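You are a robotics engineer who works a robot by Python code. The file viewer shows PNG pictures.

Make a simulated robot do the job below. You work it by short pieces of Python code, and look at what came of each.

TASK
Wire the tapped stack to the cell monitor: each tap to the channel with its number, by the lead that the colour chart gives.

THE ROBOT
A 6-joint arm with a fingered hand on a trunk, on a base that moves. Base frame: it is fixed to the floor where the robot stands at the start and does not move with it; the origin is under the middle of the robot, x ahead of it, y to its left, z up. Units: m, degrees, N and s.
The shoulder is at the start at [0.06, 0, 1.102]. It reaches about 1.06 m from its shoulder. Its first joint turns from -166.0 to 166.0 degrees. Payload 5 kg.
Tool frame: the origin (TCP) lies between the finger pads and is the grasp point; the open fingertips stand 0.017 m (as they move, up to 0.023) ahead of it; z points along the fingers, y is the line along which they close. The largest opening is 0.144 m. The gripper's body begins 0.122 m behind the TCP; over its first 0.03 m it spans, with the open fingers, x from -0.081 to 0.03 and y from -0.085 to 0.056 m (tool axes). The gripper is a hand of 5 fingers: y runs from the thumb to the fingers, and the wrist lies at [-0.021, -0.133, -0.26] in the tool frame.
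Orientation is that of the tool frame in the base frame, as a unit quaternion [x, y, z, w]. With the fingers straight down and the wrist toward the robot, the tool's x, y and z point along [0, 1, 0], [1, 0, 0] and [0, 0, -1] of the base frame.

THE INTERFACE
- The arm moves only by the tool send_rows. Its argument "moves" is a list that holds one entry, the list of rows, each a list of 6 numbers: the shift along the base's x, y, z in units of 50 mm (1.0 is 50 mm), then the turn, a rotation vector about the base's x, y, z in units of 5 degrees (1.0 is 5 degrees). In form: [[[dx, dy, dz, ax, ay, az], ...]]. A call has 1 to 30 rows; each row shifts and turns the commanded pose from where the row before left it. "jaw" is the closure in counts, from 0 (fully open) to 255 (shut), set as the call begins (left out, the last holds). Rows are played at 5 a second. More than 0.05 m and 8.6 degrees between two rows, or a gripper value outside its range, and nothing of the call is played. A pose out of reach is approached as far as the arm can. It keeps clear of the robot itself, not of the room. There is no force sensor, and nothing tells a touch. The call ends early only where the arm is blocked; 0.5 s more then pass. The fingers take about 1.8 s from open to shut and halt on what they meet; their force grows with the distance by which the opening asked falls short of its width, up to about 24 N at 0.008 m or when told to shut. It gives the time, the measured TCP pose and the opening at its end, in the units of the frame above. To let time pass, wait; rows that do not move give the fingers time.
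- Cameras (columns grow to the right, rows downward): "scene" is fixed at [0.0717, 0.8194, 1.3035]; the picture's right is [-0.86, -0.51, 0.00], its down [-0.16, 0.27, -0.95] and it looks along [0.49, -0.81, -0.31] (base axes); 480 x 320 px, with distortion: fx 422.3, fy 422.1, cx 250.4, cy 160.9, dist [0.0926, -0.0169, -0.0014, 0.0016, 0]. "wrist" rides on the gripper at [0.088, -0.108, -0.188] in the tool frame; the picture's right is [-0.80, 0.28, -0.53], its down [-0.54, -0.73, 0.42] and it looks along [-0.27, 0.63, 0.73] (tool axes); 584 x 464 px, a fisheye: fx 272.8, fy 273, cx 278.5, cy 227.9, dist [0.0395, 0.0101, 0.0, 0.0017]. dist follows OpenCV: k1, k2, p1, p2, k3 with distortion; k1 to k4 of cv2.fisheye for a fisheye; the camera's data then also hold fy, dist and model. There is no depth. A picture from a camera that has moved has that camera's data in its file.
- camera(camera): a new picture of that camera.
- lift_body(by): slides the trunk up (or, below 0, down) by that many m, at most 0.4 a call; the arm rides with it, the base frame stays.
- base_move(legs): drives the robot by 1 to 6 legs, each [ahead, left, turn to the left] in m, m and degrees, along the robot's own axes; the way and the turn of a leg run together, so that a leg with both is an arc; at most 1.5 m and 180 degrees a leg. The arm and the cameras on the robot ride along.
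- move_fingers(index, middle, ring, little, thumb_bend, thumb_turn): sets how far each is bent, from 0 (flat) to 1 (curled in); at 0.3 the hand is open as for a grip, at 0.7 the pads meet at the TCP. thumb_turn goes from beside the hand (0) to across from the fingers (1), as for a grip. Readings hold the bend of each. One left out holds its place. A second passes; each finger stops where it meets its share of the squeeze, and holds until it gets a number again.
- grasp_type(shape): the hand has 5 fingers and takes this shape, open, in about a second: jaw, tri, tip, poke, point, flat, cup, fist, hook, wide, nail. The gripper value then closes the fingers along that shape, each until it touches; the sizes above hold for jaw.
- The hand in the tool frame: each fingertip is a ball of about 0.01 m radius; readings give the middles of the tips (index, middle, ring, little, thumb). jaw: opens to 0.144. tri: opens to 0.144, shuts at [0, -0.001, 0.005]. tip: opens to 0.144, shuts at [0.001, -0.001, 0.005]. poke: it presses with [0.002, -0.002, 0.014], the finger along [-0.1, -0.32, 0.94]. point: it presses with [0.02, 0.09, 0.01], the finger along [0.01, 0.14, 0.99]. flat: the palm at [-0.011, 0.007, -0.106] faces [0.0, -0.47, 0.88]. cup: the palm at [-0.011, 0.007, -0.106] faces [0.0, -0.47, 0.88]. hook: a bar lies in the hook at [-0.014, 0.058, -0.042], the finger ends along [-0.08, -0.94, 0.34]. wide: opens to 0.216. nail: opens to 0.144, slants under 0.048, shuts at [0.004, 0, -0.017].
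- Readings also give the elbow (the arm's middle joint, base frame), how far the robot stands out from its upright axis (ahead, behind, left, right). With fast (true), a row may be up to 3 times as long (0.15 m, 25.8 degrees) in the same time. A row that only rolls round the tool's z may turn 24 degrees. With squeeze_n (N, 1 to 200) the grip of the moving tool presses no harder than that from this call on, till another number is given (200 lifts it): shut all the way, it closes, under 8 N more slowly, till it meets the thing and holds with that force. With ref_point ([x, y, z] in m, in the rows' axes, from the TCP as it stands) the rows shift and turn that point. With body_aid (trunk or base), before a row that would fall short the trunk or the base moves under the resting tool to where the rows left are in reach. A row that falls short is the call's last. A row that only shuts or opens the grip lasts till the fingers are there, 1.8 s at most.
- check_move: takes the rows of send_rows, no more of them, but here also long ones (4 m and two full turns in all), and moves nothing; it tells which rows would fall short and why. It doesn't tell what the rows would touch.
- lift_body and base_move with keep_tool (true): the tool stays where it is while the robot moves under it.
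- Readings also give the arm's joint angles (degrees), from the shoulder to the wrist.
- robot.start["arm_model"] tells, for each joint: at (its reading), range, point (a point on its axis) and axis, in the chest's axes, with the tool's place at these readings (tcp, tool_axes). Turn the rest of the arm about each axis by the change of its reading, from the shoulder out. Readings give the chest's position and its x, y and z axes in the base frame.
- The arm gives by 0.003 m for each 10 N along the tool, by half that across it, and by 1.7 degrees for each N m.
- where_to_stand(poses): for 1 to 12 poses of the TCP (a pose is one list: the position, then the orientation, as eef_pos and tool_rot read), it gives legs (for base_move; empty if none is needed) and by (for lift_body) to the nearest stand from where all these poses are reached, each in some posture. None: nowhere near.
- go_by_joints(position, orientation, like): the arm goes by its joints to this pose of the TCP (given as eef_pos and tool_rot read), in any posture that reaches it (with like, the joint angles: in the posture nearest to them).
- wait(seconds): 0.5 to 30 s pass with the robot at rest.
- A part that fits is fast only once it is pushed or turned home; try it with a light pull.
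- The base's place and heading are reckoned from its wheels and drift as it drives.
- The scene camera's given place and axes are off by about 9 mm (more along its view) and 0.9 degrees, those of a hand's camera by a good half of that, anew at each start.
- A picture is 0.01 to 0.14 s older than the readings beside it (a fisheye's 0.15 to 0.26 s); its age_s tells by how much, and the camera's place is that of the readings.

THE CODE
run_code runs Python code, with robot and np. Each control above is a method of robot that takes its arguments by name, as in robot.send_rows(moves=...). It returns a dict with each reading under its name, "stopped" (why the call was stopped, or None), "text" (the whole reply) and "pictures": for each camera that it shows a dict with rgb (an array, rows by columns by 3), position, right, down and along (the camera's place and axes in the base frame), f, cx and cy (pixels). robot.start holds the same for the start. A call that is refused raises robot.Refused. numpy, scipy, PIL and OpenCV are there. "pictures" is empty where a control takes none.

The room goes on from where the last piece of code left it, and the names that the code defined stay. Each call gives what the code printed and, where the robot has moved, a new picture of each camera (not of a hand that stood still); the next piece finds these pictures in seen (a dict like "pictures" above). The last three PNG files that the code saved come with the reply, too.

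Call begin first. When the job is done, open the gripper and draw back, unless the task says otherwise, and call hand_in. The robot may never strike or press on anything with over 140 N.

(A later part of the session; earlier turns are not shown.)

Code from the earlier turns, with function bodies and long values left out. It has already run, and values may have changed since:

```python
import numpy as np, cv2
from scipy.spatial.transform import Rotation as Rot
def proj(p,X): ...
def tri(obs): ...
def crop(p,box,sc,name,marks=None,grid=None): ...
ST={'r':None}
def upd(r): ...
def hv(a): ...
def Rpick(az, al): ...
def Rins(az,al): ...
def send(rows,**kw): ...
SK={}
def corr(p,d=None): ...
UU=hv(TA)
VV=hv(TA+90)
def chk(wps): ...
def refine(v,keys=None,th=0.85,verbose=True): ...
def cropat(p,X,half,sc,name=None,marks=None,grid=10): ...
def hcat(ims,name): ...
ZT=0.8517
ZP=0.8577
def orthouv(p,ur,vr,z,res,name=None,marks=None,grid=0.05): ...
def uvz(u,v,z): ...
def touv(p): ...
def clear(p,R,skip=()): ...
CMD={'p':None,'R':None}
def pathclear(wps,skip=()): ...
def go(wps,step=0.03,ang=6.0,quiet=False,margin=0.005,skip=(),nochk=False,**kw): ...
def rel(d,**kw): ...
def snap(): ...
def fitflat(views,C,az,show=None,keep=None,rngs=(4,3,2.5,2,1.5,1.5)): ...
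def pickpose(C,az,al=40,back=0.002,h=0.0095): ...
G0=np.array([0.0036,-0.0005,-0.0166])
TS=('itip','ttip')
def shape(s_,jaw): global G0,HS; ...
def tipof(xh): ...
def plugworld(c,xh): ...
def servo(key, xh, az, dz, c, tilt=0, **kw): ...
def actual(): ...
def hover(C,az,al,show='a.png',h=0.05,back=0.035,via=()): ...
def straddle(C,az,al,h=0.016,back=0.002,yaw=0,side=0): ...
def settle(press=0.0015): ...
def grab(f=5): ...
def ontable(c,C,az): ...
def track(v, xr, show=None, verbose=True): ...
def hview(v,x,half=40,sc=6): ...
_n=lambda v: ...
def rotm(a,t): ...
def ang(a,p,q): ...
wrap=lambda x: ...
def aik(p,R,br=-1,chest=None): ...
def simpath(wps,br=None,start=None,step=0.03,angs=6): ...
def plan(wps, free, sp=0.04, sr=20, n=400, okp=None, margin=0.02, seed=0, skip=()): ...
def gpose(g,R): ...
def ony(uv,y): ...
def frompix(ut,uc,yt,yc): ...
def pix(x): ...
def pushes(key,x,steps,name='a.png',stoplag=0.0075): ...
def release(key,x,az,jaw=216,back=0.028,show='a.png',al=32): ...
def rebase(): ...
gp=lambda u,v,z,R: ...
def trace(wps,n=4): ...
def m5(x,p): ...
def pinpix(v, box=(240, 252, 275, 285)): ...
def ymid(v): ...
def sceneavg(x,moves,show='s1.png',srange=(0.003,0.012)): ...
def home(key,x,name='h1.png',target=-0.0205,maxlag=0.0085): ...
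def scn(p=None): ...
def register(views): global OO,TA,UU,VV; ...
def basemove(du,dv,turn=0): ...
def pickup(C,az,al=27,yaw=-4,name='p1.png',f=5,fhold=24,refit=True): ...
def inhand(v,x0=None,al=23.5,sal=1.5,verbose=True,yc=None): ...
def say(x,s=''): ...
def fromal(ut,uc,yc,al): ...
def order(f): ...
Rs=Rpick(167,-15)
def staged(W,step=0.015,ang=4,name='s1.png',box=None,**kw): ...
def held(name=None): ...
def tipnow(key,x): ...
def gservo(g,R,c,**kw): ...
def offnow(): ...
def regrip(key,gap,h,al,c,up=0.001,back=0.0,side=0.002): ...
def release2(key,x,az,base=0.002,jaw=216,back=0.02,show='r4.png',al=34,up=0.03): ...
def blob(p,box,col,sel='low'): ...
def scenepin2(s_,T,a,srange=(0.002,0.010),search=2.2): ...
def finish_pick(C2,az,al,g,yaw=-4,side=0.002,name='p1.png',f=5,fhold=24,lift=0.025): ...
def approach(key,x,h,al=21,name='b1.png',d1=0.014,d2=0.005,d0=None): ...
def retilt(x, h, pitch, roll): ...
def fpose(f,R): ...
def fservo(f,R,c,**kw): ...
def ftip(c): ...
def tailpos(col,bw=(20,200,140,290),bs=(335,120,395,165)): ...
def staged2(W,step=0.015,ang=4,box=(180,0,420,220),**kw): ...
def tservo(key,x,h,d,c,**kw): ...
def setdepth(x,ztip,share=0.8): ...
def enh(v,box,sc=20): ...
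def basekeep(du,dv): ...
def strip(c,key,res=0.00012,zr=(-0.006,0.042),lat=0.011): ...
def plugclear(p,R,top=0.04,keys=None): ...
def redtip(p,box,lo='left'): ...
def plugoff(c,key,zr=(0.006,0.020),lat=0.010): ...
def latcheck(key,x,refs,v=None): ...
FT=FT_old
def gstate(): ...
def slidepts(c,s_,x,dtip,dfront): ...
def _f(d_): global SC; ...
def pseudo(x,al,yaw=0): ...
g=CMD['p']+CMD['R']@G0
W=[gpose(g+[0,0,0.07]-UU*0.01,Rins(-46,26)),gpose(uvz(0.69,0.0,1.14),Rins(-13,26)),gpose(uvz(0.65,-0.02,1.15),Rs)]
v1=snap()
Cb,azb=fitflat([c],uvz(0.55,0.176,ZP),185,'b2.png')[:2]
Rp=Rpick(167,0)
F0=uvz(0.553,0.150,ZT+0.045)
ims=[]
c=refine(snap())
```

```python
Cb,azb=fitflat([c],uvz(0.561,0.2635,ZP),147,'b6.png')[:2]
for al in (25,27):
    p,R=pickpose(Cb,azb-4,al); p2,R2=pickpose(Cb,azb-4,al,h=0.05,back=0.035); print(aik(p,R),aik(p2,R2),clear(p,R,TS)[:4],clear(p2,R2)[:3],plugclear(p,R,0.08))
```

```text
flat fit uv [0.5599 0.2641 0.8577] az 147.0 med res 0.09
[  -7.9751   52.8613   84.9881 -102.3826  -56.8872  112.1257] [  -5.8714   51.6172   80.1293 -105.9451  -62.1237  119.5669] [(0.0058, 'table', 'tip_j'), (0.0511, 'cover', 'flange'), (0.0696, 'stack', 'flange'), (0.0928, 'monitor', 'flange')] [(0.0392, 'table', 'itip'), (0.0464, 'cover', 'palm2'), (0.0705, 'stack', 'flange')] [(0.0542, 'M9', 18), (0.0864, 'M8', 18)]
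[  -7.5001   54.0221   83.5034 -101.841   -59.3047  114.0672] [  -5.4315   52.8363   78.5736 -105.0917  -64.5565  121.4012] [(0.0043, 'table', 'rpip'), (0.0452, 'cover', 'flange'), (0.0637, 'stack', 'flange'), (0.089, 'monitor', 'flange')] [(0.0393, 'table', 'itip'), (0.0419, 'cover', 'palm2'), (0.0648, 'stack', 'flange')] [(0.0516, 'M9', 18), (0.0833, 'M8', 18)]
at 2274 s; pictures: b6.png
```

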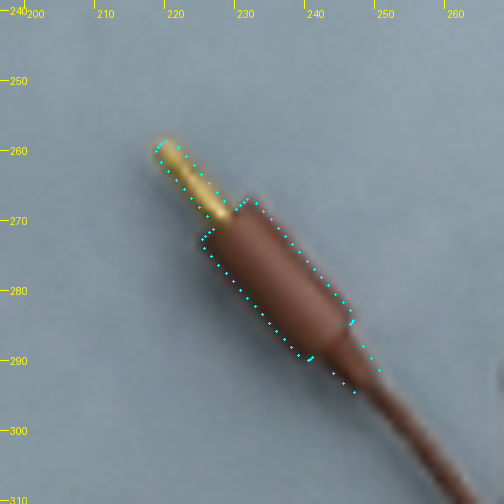

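```python
Cb,azb,_=hover(Cb,azb,27,'b7.png')
xb=pickup(Cb,azb,27,yaw=-3,name='b8.png')
```

```text
t 2275.2 uvz [0.5921 0.2529 0.8986] err [ 1.  -0.9  1.3] deg 0.3 q [  -5.6   54.2   73.8 -106.8  -69.8  124.9] w 0.0223 clr (0.0481, 'cover', 'palm2')
no sockets
flat fit uv [0.5596 0.2649 0.8577] az 147.0 med res 0.13
straddle: G-plug along,side,height mm [-0.9  2.6 17.7]
flat fit uv [0.5593 0.2657 0.8577] az 147.4 med res 0.21
G height 17.9 -> 10.3
closed 0.0069 [0.0049, 0.0118, -0.0162] [0.0036, -0.0171, -0.0175]
t 2285.1 uvz [0.5573 0.2681 0.8683] err [-1.1 -1.5  0.8] deg 0.2 q [  -7.8   52.1   83.2 -103.2  -60.8  116.9] w 0.0038 clr (0.0149, 'table', 'rpip')
plug C [  2.7  -3.2 -11. ] alpha 23.4 yaw -0.7 tip [31.1 -3.6  1.3] r -10.7 px [[250.1, 263.3], [284.7, 275.2]] res 0.18 w 0.0038
at 2286 s; pictures: scene, wrist, b7.png, b8.png
```

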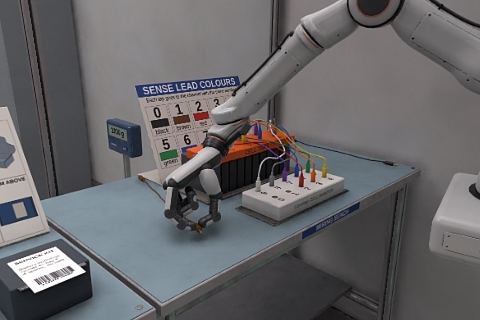

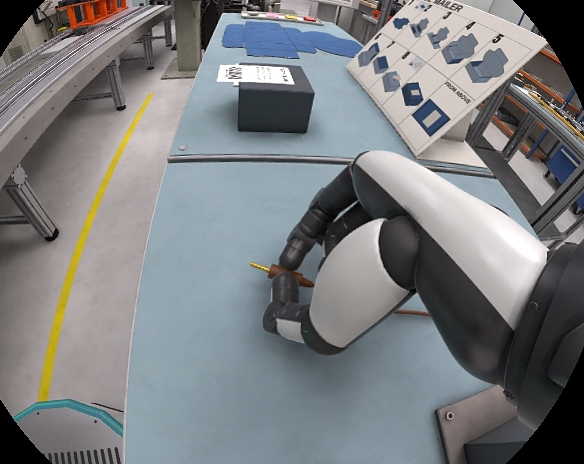

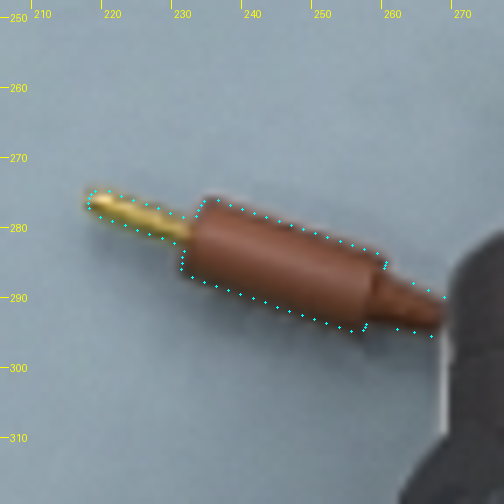

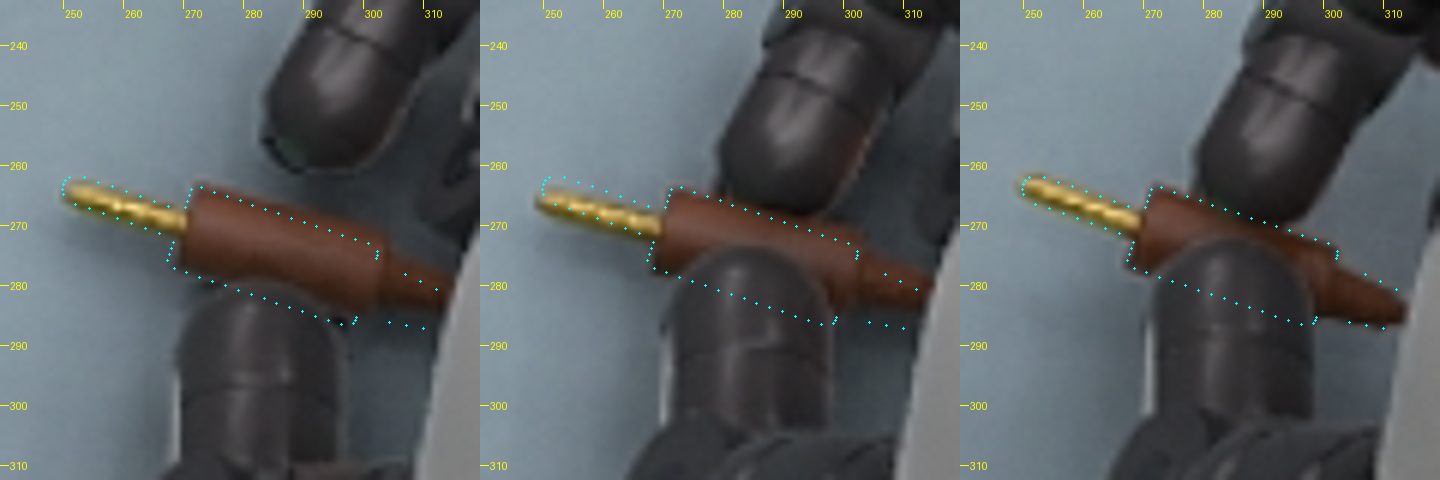

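```python
for (u_,v_,az_) in [(0.52,0.22,167),(0.52,0.24,167),(0.52,0.22,150),(0.53,0.24,180)]:
    p,R=pickpose(uvz(u_,v_,ZP),az_-3,26); print(u_,v_,az_,np.round(aik(p,R)),clear(p,R,TS)[1:3],plugclear(p,R,0.08)[:1])
W=[gpose(uvz(0.58,0.28,1.02),Rpick(152,10)),gpose(uvz(0.60,0.29,1.15),Rpick(160,-20)),gpose(uvz(0.59,0.28,1.21),Rins(-15,46)),gpose(uvz(0.56,0.26,1.275),Rins(-13,42))]
trace(W,1); print(chk(W),pathclear(W,skip=TS))
ims=staged2(W,step=0.012,ang=3,box=(90,30,290,270)); hcat(ims,'b9.png')
```

```text
0.52 0.22 167 [  -6.   55.   80. -109.  -75.  110.] [(0.0449, 'cover', 'flange'), (0.0611, 'stack', 'flange')] [(0.0547, 'M9', 17)]
0.52 0.24 167 [  -8.   56.   79. -108.  -74.  112.] [(0.0489, 'cover', 'wrist'), (0.0669, 'stack', 'wrist')] [(0.0656, 'M9', 18)]
0.52 0.22 150 [  -5.   49.   93. -102.  -60.  106.] [(0.0625, 'mflange', 'tip_j'), (0.0651, 'monitor', 'palm2')] [(0.0274, 'M9', 17)]
0.53 0.24 180 [  -9.   63.   65. -111.  -88.  116.] [(0.0391, 'cover', 'wrist'), (0.0619, 'stack', 'wrist')] [(0.0982, 'M9', 19)]
[0.58 0.28 1.02] [ -12.   36.   84. -118.  -59.  122.]
[0.6  0.29 1.15] [ -19.   19.   90. -138.  -42.  113.]
[0.59 0.28 1.21] [ -23.    6.  105. -146.  -18.   92.]
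[0.56 0.26 1.27] [ -23.   -3.  108. -150.  -22.   96.]
every row is in reach (0.0477, 'table', 'tip_j')
w 0.0038 w 0.0039 w 0.0041 w 0.0041
at 2297 s; pictures: scene, wrist, b9.png
```

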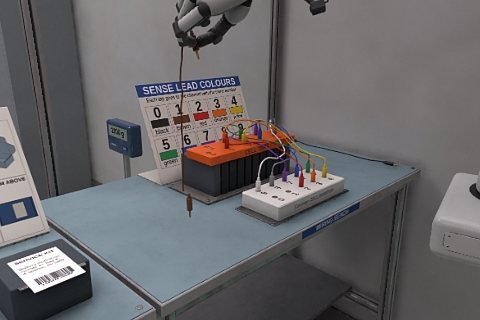

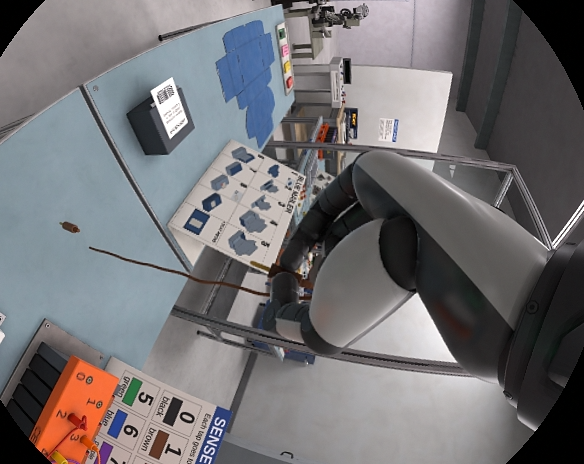

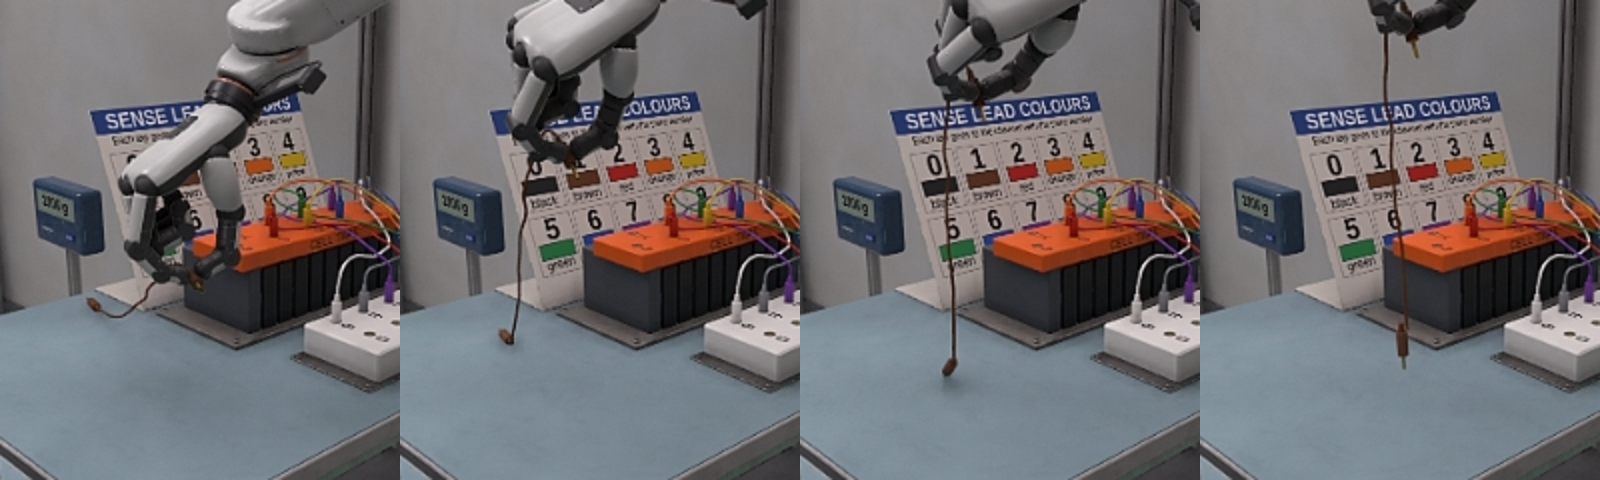

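```python
basekeep(-0.105,0); held()
W=[gpose(uvz(0.445,0.235,1.262),Rins(-10,44))]; W2=[gpose(uvz(0.445,0.235,1.23),Rins(-10,44)),gpose(uvz(0.515,0.235,1.16),Rins(-10,44)),gpose(uvz(0.53,0.12,1.10),Rins(-15,34)),gpose(uvz(0.525,0.02,1.04),Rins(-25,24)),gpose(uvz(0.521,-0.012,0.995),Rins(-36,21))]
trace(W+W2,2); print(chk(W+W2),pathclear(W+W2,skip=TS))
```

```text
[-0.1423, -0.1118, -0.3] None base uv [-0.1131 -0.1415  0.    ]
[0.5  0.25 1.27] [ -18.    2.  102. -135.  -28.   82.]
[0.44 0.24 1.26] [ -19.   -6.  111. -135.  -27.   81.]
[0.44 0.24 1.25] [ -19.   -5.  113. -132.  -25.   77.]
[0.44 0.24 1.23] [ -19.   -4.  115. -128.  -23.   72.]
[0.48 0.24 1.19] [ -17.    2.  113. -115.  -22.   57.]
[0.52 0.24 1.16] [ -15.    9.  110. -104.  -22.   44.]
[0.52 0.18 1.13] [-10.   7. 119. -72. -23.   7.]
[0.53 0.12 1.1 ] [ -4.   8. 126. -48. -30. -19.]
[0.53 0.07 1.07] [ -1.   9. 133. -26. -39. -39.]
[0.52 0.02 1.04] [  3.  13. 139. -11. -52. -49.]
[0.52 0.   1.02] [  2.  17. 140.   2. -58. -55.]
[ 0.52 -0.01  1.  ] [ -0.  21. 141.  14. -65. -58.]
every row is in reach (0.0893, 'monitor', 'idip')
at 2307 s; pictures: scene, wrist
```

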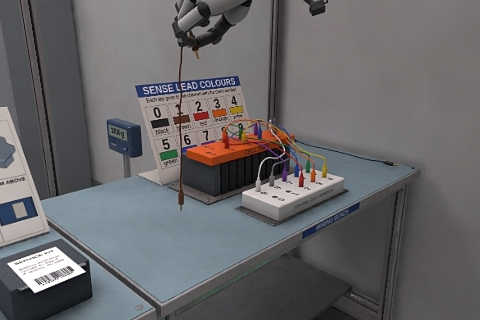

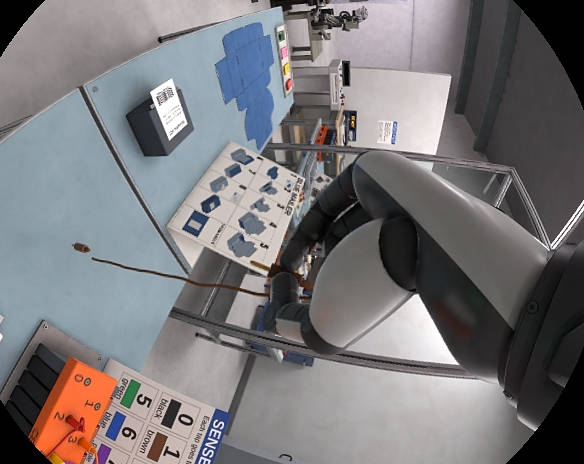

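```python
go(W,step=0.005,ang=2,skip=TS); upd(robot.wait(seconds=20))
v=snap(); s_=scn(); hcat([crop(s_,(185,180,255,250),8,None,grid=5),crop(v,(50,215,120,275),9,None,grid=5)],'b10.png')
```

```text
t 2316.3 uvz [0.4589 0.2351 1.2541] err [-0.8 -1.1  1. ] deg 0.4 q [ -19.1   -5.4  111.5 -134.1  -27.2   80.3] w 0.0038 clr (0.3343, 'chartL', 'idip')
at 2337 s; pictures: scene, wrist, b10.png
```

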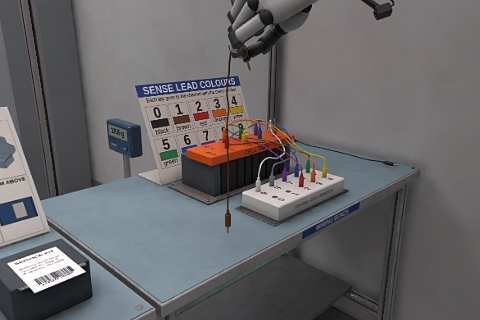

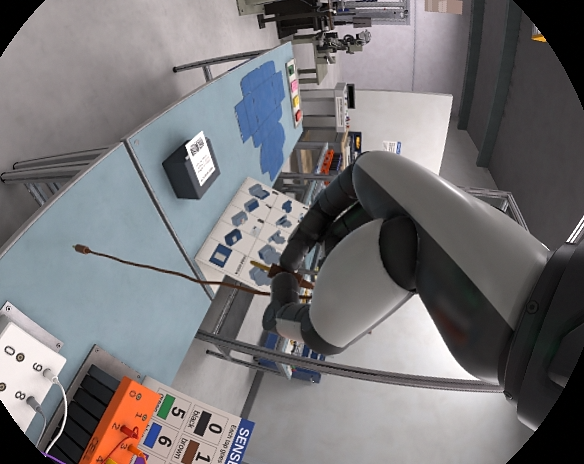

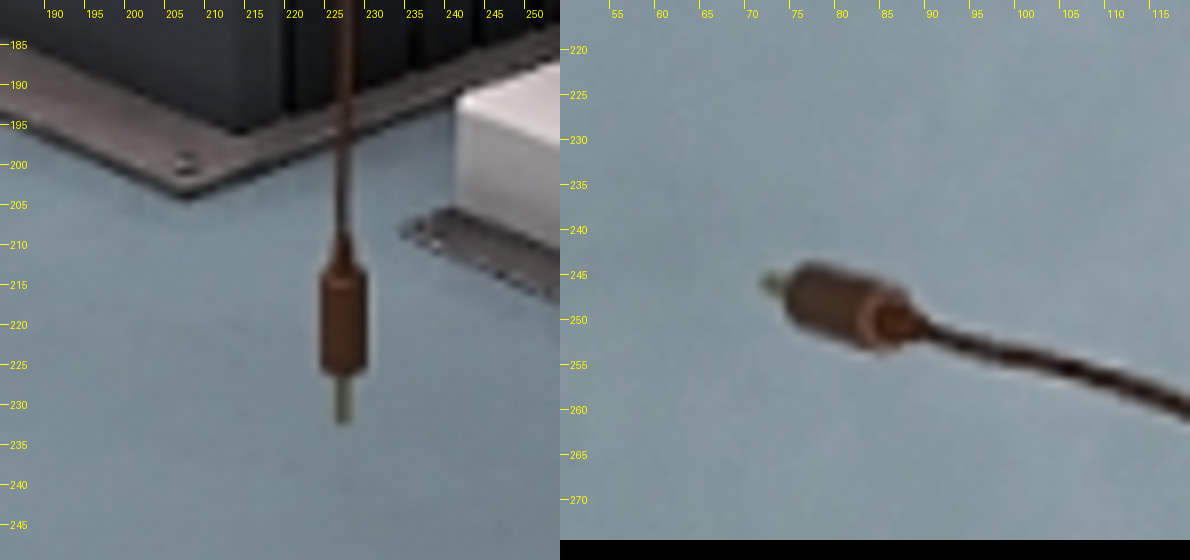

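```python
c=refine(v,verbose=False)
P,e=tri([(c,(71.8,245.7)),(s_,(227.4,232.2))]); print(np.round(touv(P),4),e, 'height',P[2]-ZT)
d=uvz(0.488,0.235,ZT+0.012)-P
rel(d,step=0.003,skip=TS,quiet=True); upd(robot.wait(seconds=3))
bx=(180,170,280,260)
rel([0,0,-0.013],step=0.004,skip=TS,quiet=True); i1=crop(scn(),bx,5,None)
rel(UU*0.035-[0,0,0.02],step=0.005,skip=TS,quiet=True); i2=crop(scn(),bx,5,None)
rel(UU*0.03-[0,0,0.045],step=0.006,skip=TS); i3=crop(scn(),bx,5,None); held()
hcat([i1,i2,i3],'b11.png')
```

```text
[0.4923 0.2341 0.8781] [array([0.2, 0.1]), array([0.1, 0.1])] height 0.02636282460828676
t 2348.2 uvz [0.5189 0.2358 1.162 ] err [-1.5 -1.1  1.3] deg 0.3 q [ -15.3    7.1  110.9 -106.7  -22.1   46.7] w 0.0038 clr (0.2731, 'cover', 'tip_j')
at 2348 s; pictures: scene, wrist, b11.png
```

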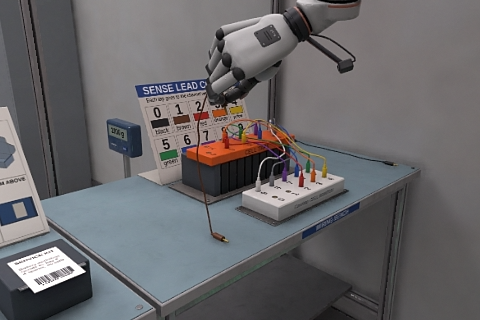

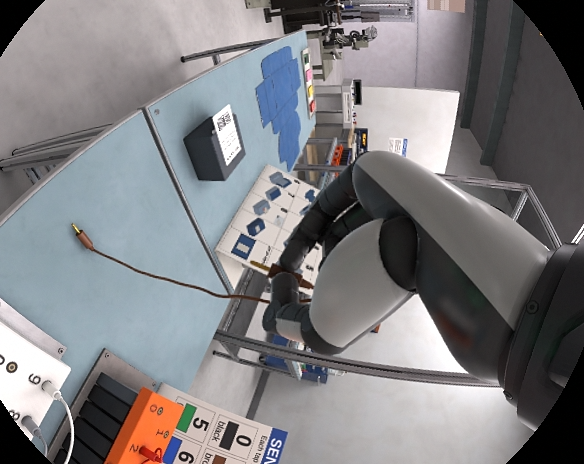

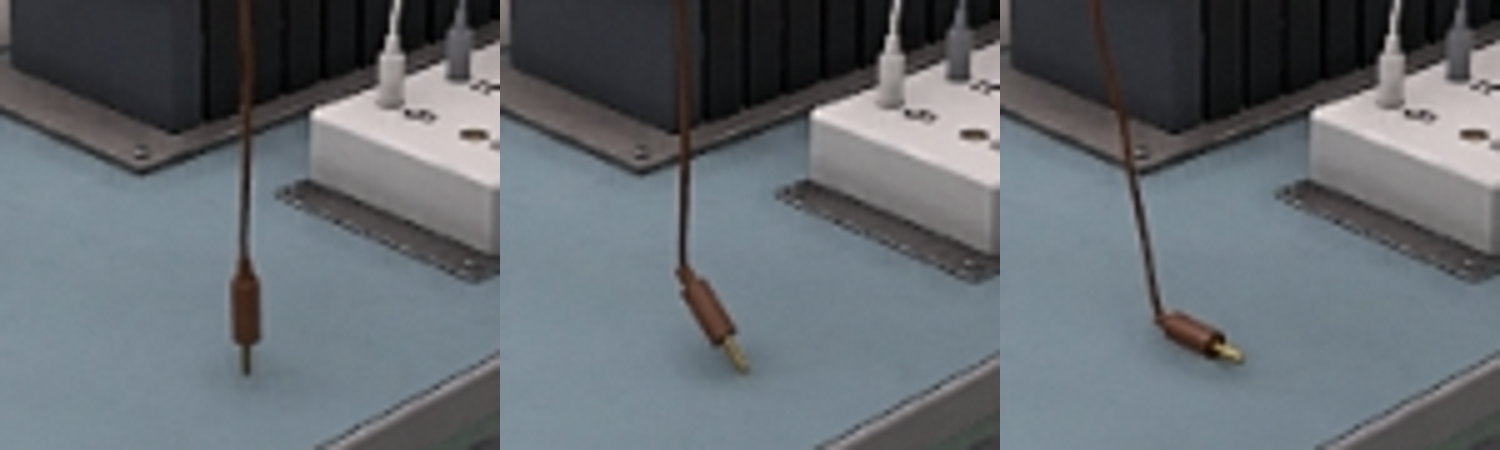

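```python
W=[gpose(uvz(0.555,0.13,1.10),Rins(-10,34)),gpose(uvz(0.54,0.025,1.04),Rins(-18,24)),gpose(uvz(0.522,-0.012,0.995),Rins(-36,21))]
print(chk(W),pathclear(W,skip=TS))
ims=staged2(W,step=0.012,ang=3,box=(170,60,400,260)); hcat(ims,'b12.png')
v=snap(); xb=inhand(v,xb,al=20.5); hview(v,xb).save('b13.png')
```

```text
every row is in reach (0.0893, 'monitor', 'idip')
w 0.003 w 0.0031 w 0.003 plug C [  2.9  -2.7 -10.1] alpha 20.4 yaw 0.1 tip [31.9 -2.7  0.7] r -11.6 px [[250.0, 261.7], [284.1, 274.9]] res 0.24 w 0.003
at 2357 s; pictures: scene, wrist, b12.png, b13.png
```

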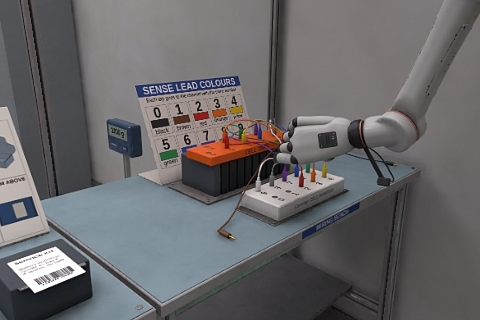

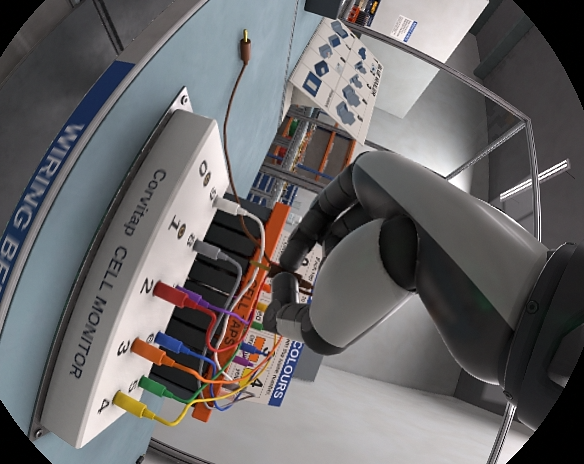

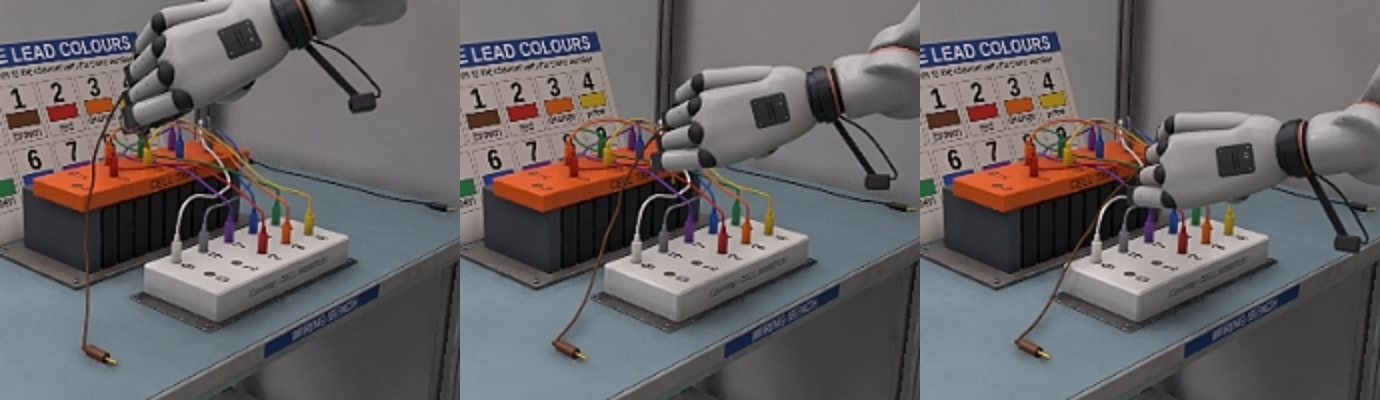

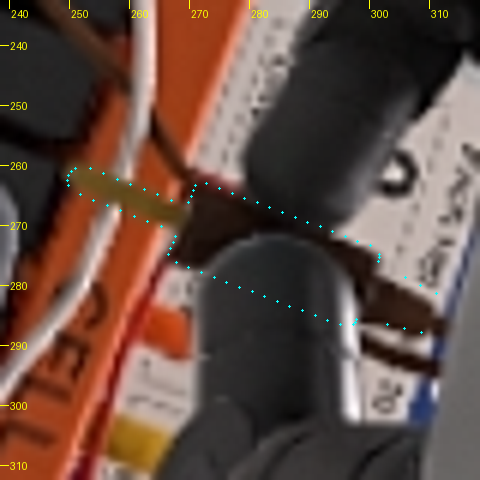

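```python
h=-36
xb,c,s_,meas=approach('M1',xb,h,al=20.5,name='b14.png',d0=0.03,d2=0.007)
r,e,d,c=latcheck('M1',xb,['M2','M3','M4','M7'])
```

```text
t 2361.3 uvz [ 0.5361 -0.0139  0.9334] err [-0.6  0.6  1.5] deg 0.3 q [ -1.6  32.5 137.4  19.2 -73.6 -58.4] w 0.003 clr (0.0271, 'monitor', 'idip')
plug C [ 2.4 -2.7 -9.6] alpha 20.4 yaw 2.0 tip [31.4 -1.6  1.2] r -10.9 px [[250.6, 261.2], [284.2, 275.4]] res 0.14 w 0.003
no sockets
tip-socket uvz mm [-1.12  0.33  6.91] tilt uv deg [-0.2 -0.1] w 0.003
camera uvz [ 0.295 -0.042  0.921]
scene pin offset px 1.60 (contrast 10.3)
M2 right offset mm 0.75 width 13.5 dist 0.233 -> mrad 3.22 [1.94 2.28]
M3 right offset mm 0.70 width 13.4 dist 0.245 -> mrad 2.86 [3.51 3.08]
M4 right offset mm 0.85 width 12.7 dist 0.267 -> mrad 3.18 [2.2  2.06]
M7 right offset mm 1.40 width 15.2 dist 0.290 -> mrad 4.82 [1.92 0.09]
tip right of true socket mm -1.26, height 6.9
at 2363 s; pictures: scene, wrist, b14.png
```

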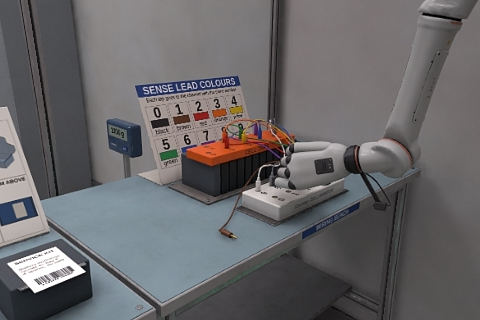

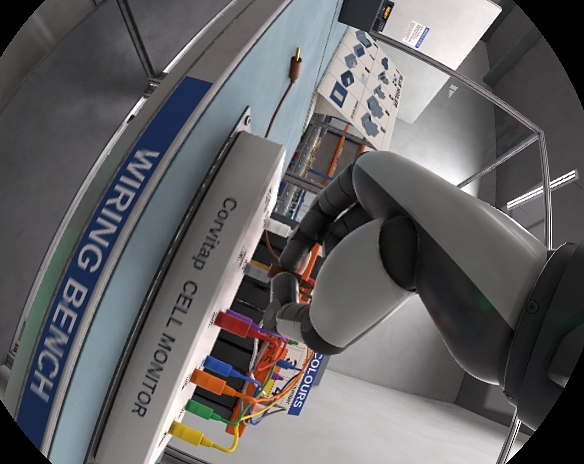

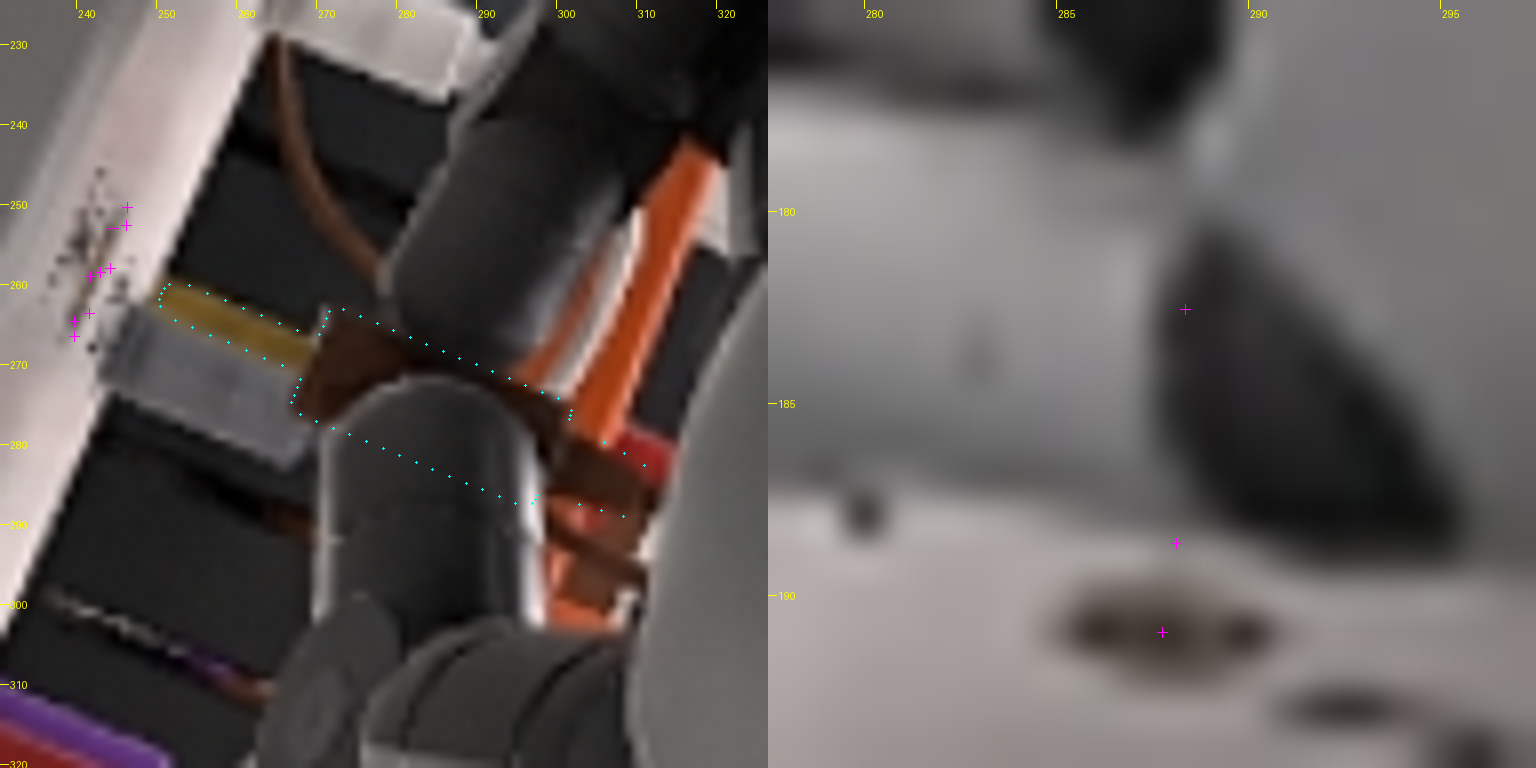

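```python
xp=pseudo(xb,32,2)
servo('M1',xp,h,0.008,c,step=0.004,ang=2,skip=TS,margin=0,quiet=True)
v=snap(); xb=inhand(v,xb,al=20.5); c=refine(v); s_=scn(); T,a=plugworld(c,xb)
r,e,d,c2=latcheck('M1',xb,['M2','M3','M4'],v)
print(np.round((touv(T)-touv(SK['M1']))*1000,1),proj(s_,T),proj(s_,T-a*0.0172),proj(s_,SK['M1']))
meas=scenepin2(s_,T,a,(0.002,0.009))
hcat([cropat(s_,T-a*0.006,10,32,None,marks=[proj(s_,T),proj(s_,T-a*0.0172),proj(s_,SK['M1'])],grid=2),hview(c,xb,half=44,sc=7)],'b15.png')
```

```text
plug C [ 2.1 -2.7 -9.8] alpha 20.5 yaw 2.1 tip [31.  -1.6  1. ] r -11.0 px [[251.0, 261.3], [284.7, 275.5]] res 0.14 w 0.0029
refine 2 rms 0.01 [ 0.1 -0.4  0.1] [ 0.07  0.01 -0.02]
M2 right offset mm 0.75 width 12.5 dist 0.224 -> mrad 3.35 [3.54 3.79]
M3 right offset mm 0.80 width 12.4 dist 0.235 -> mrad 3.40 [3.08 3.47]
M4 right offset mm 0.85 width 12.7 dist 0.257 -> mrad 3.30 [2.89 3.15]
tip right of true socket mm -0.91, height 8.1
[0.4 0.9 8.1] [287.547  188.1348] [287.177  181.6766] [287.7691 190.9622]
scene pin offset px 0.50 (contrast 50.6)
at 2366 s; pictures: scene, wrist, b15.png
```

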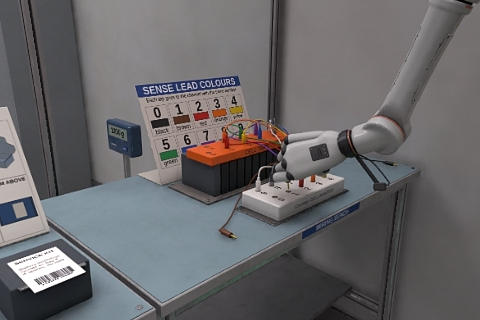

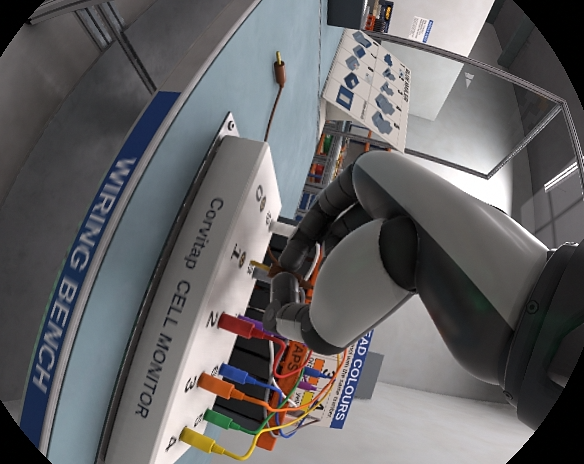

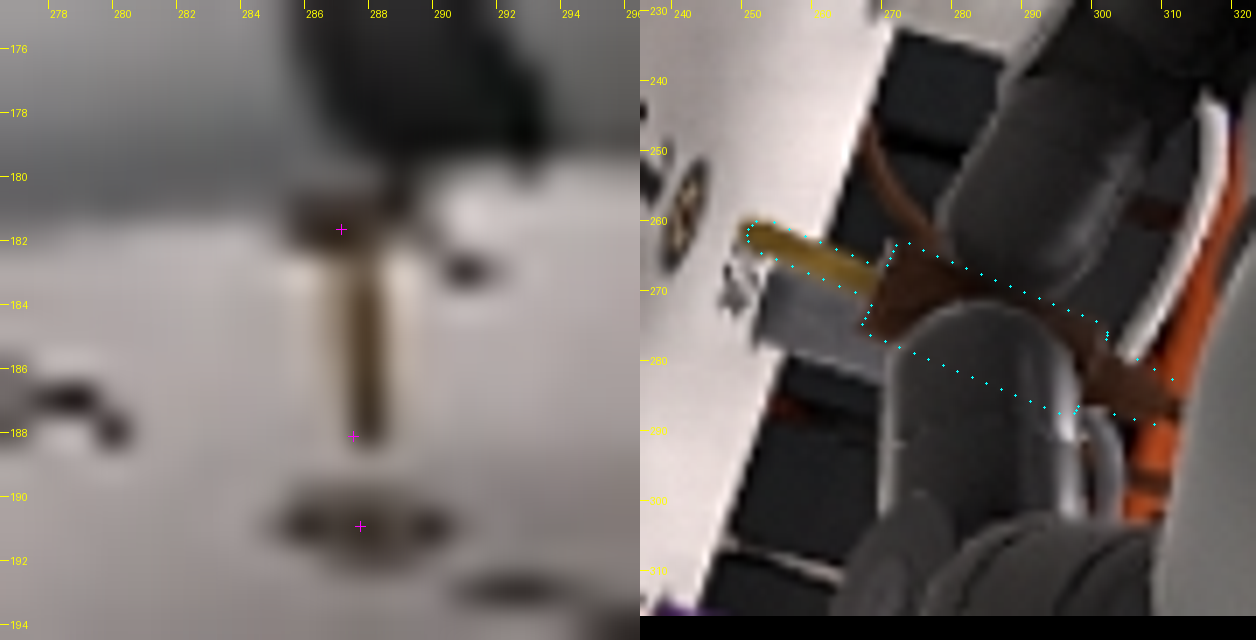

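```python
xb=slidepts(c,s_,xb,0.35,0.33)
xp=pseudo(xb,24,1.5)
servo('M1',xp,h,0.004,c,step=0.003,ang=2,skip=TS,margin=0,quiet=True)
r,e,d,c=latcheck('M1',xb,['M2','M3','M4']); s_=scn(); T,a=plugworld(c,xb); print(np.round((touv(T)-touv(SK['M1']))*1000,1))
hcat([cropat(s_,T-a*0.006,10,32,None,marks=[proj(s_,T),proj(s_,SK['M1'])],grid=2),hview(c,xb,half=44,sc=7)],'b16.png')
```

```text
plug C [  2.3  -3.2 -10.6] alpha 20.3 yaw 1.9 tip [31.3 -2.1  0.1] r -11.9 px [[251.0, 261.3], [284.8, 275.5]] 
M2 right offset mm 0.35 width 12.9 dist 0.230 -> mrad 1.52 [1.79 1.55]
M3 right offset mm 0.05 width 13.3 dist 0.241 -> mrad 0.21 [3.   1.86]
M4 right offset mm 0.10 width 12.6 dist 0.263 -> mrad 0.38 [2.11 1.91]
tip right of true socket mm -0.34, height 5.2
[-1.1  0.1  5.2]
at 2367 s; pictures: scene, wrist, b16.png
```

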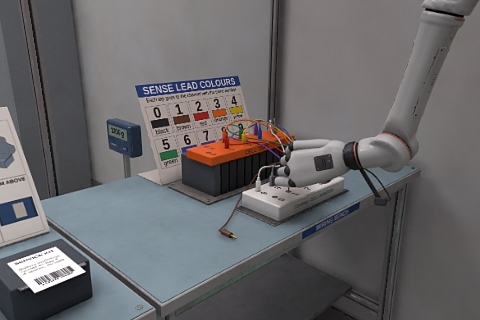

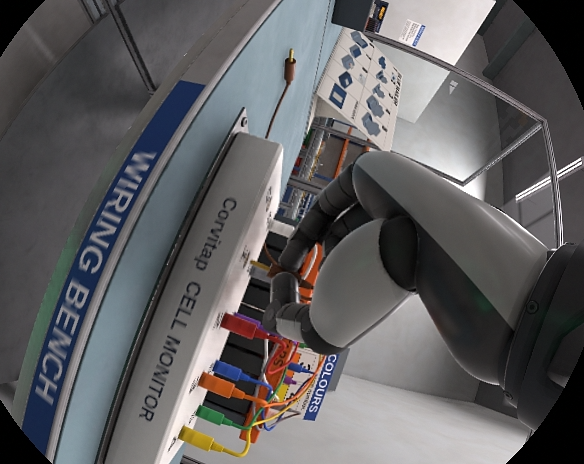

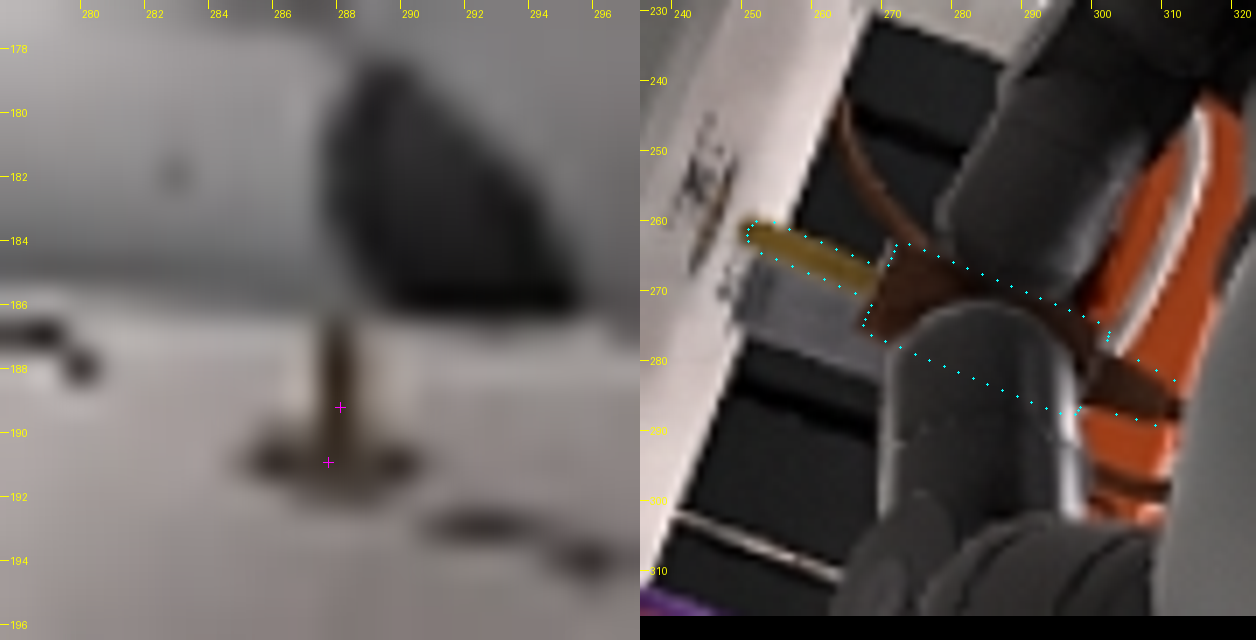

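```python
rel(UU*0.0009-VV*0.0003+[0,0,-0.002],step=0.0015,skip=TS,nochk=True,margin=-0.012,quiet=True)
z=pushes('M1',xb,[0.003,0.003],'b17.png',stoplag=0.0045)
```

```text
cmd [ 1.2 -0.7 -1.1] read [-0.6 -1.2 -0.1] cam [ 0.6 -1.1  0.7] 0.0032
cmd [ 1.2 -0.7 -4.1] read [ 0.  -2.6 -1.4] cam [ 0.2 -1.2 -2.1] 0.0033
at 2371 s; pictures: scene, wrist, b17.png
```

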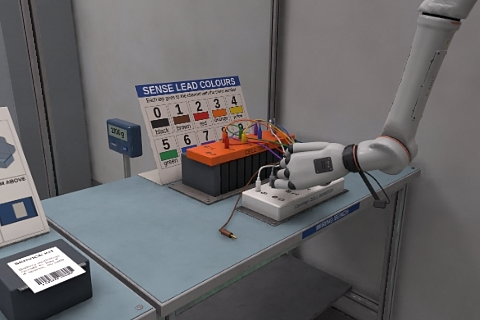

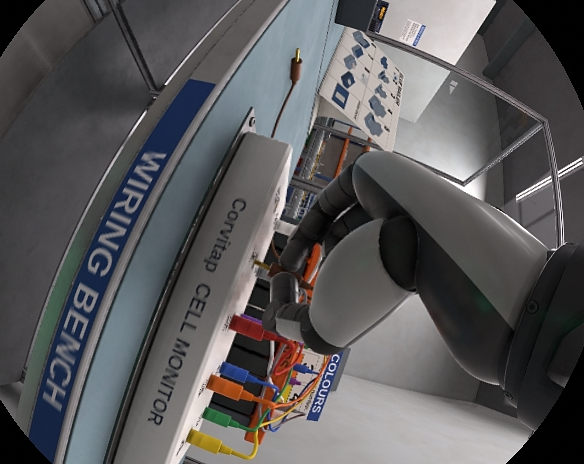

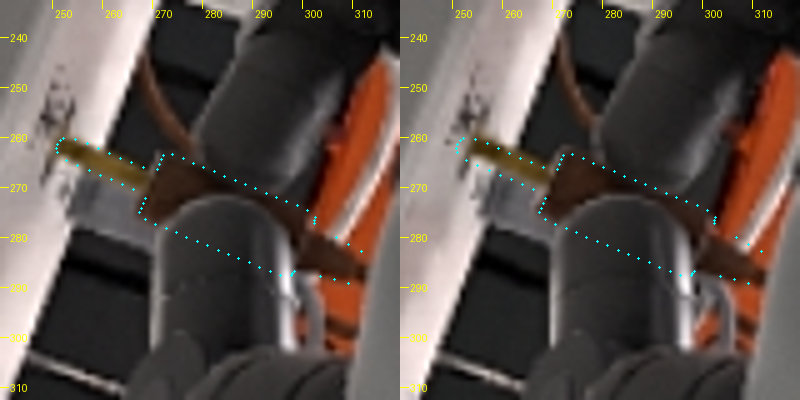

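```python
def tiltabouttip(x,h,pitch):
    Rw=Rot.from_rotvec(hv(h+90)*pitch,degrees=True).as_matrix(); R0=CMD['R']; Tt=tipof(x)[0]; P_=CMD['p']+R0@Tt; R1=Rw@R0
    go([(P_-R1@Tt,R1)],ang=1.0,skip=TS,nochk=True,margin=-0.015,quiet=True)
rel([0,0,-0.001],step=0.001,skip=TS,nochk=True,margin=-0.012,quiet=True)
tiltabouttip(xb,h,-2.5)
z=pushes('M1',xb,[0.004,0.004,0.004,0.003,0.003],'b18.png',stoplag=0.0075)
```

```text
cmd [ 1.2 -0.7 -9.1] read [ 1.9 -0.3 -3.9] cam [ 1.6 -0.5 -3.7] 0.0026
cmd [  1.2  -0.7 -13.1] read [ 0.7 -0.8 -6.8] cam [ 1.6  0.5 -7.2] 0.0026
cmd [  1.2  -0.7 -17.1] read [ -0.7  -0.3 -11.9] cam [  1.1  -0.1 -12.3] 0.0029
cmd [  1.2  -0.7 -20.1] read [ -0.7   0.8 -13.5] cam [ -0.1   0.2 -13.4] 0.0029
cmd [  1.2  -0.7 -23.1] read [  0.    1.  -15.5] cam [  0.6   1.  -15.6] 0.0041
at 2381 s; pictures: scene, wrist, b18.png
```

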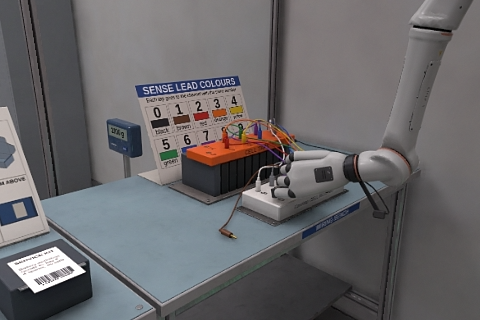

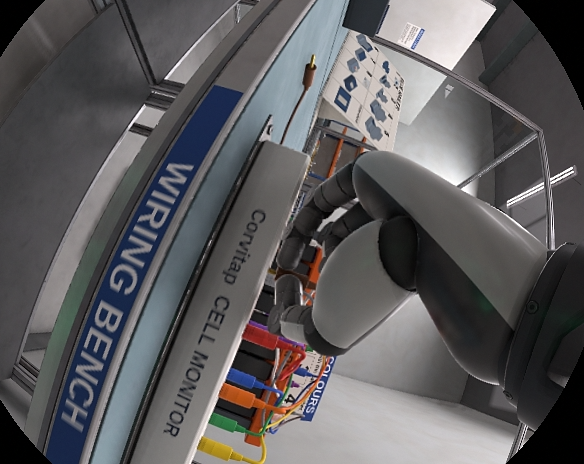

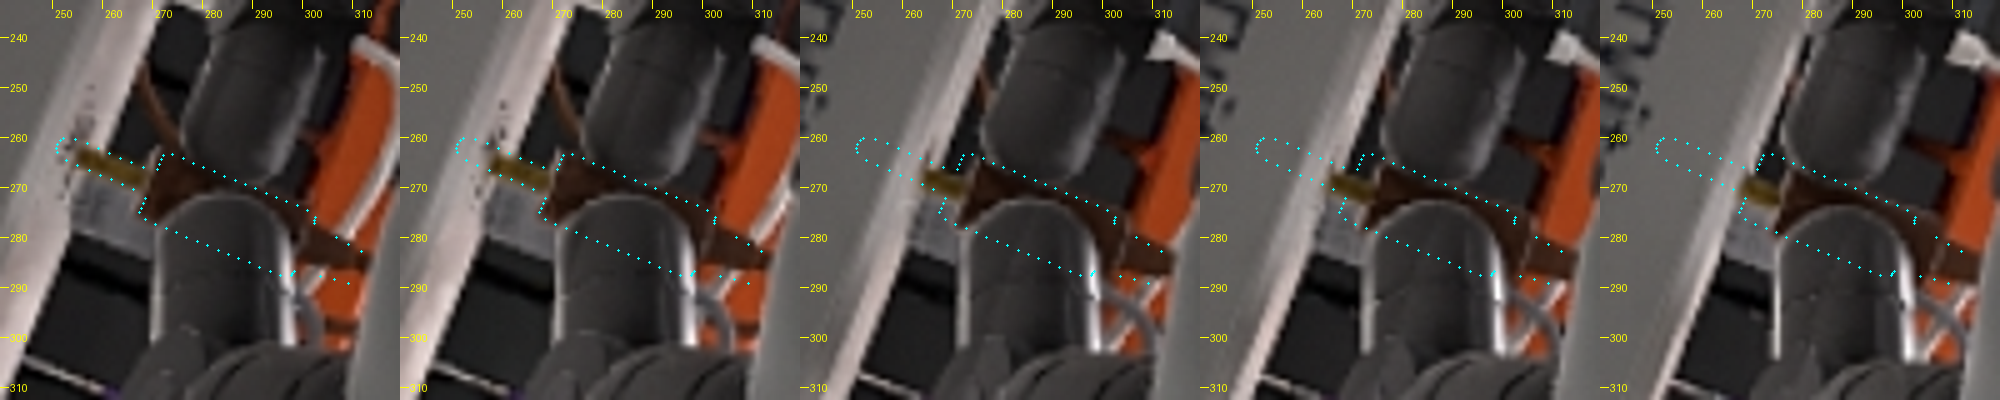

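```python
rel([0,0,0.006],step=0.002,skip=TS,nochk=True,margin=-0.025,quiet=True)
send([[0]*6]*2,jaw=216); v=snap(); c=corr(v); i1=hview(c,xb)
rel([0,0,0.005],skip=TS,nochk=True,margin=-0.02,quiet=True)
g=CMD['p']+CMD['R']@G0
go([gpose(g-hv(-36)*0.010+[0,0,0.006],Rins(-36,27))],step=0.006,ang=3,skip=TS,margin=-0.005)
c=refine(snap()); offs=[plugoff(c,k,zr=(0.004,0.016))*np.linalg.norm((SK[k]-c['position'])[:2]) for k in ['M2','M3','M4']]
hcat([i1,hview(c,xb),strip(c,'M1',zr=(-0.006,0.052)),strip(c,'M2',zr=(-0.006,0.052))],'b19.png')
```

```text
t 2385.4 uvz [ 0.53   -0.0138  0.9176] err [-0.6 -1.2  0.4] deg 0.6 q [ -0.3  31.5 137.5  14.  -67.9 -53.8] w 0.0232 clr (0.0128, 'monitor', 'idip')
no sockets
M2 right offset mm 0.25 width 13.7 dist 0.240 -> mrad 1.04 [2.1  2.27]
M3 right offset mm 0.20 width 13.4 dist 0.252 -> mrad 0.79 [3.45 3.32]
M4 right offset mm 0.35 width 12.7 dist 0.275 -> mrad 1.27 [2.26 2.04]
at 2386 s; pictures: scene, wrist, b19.png
```

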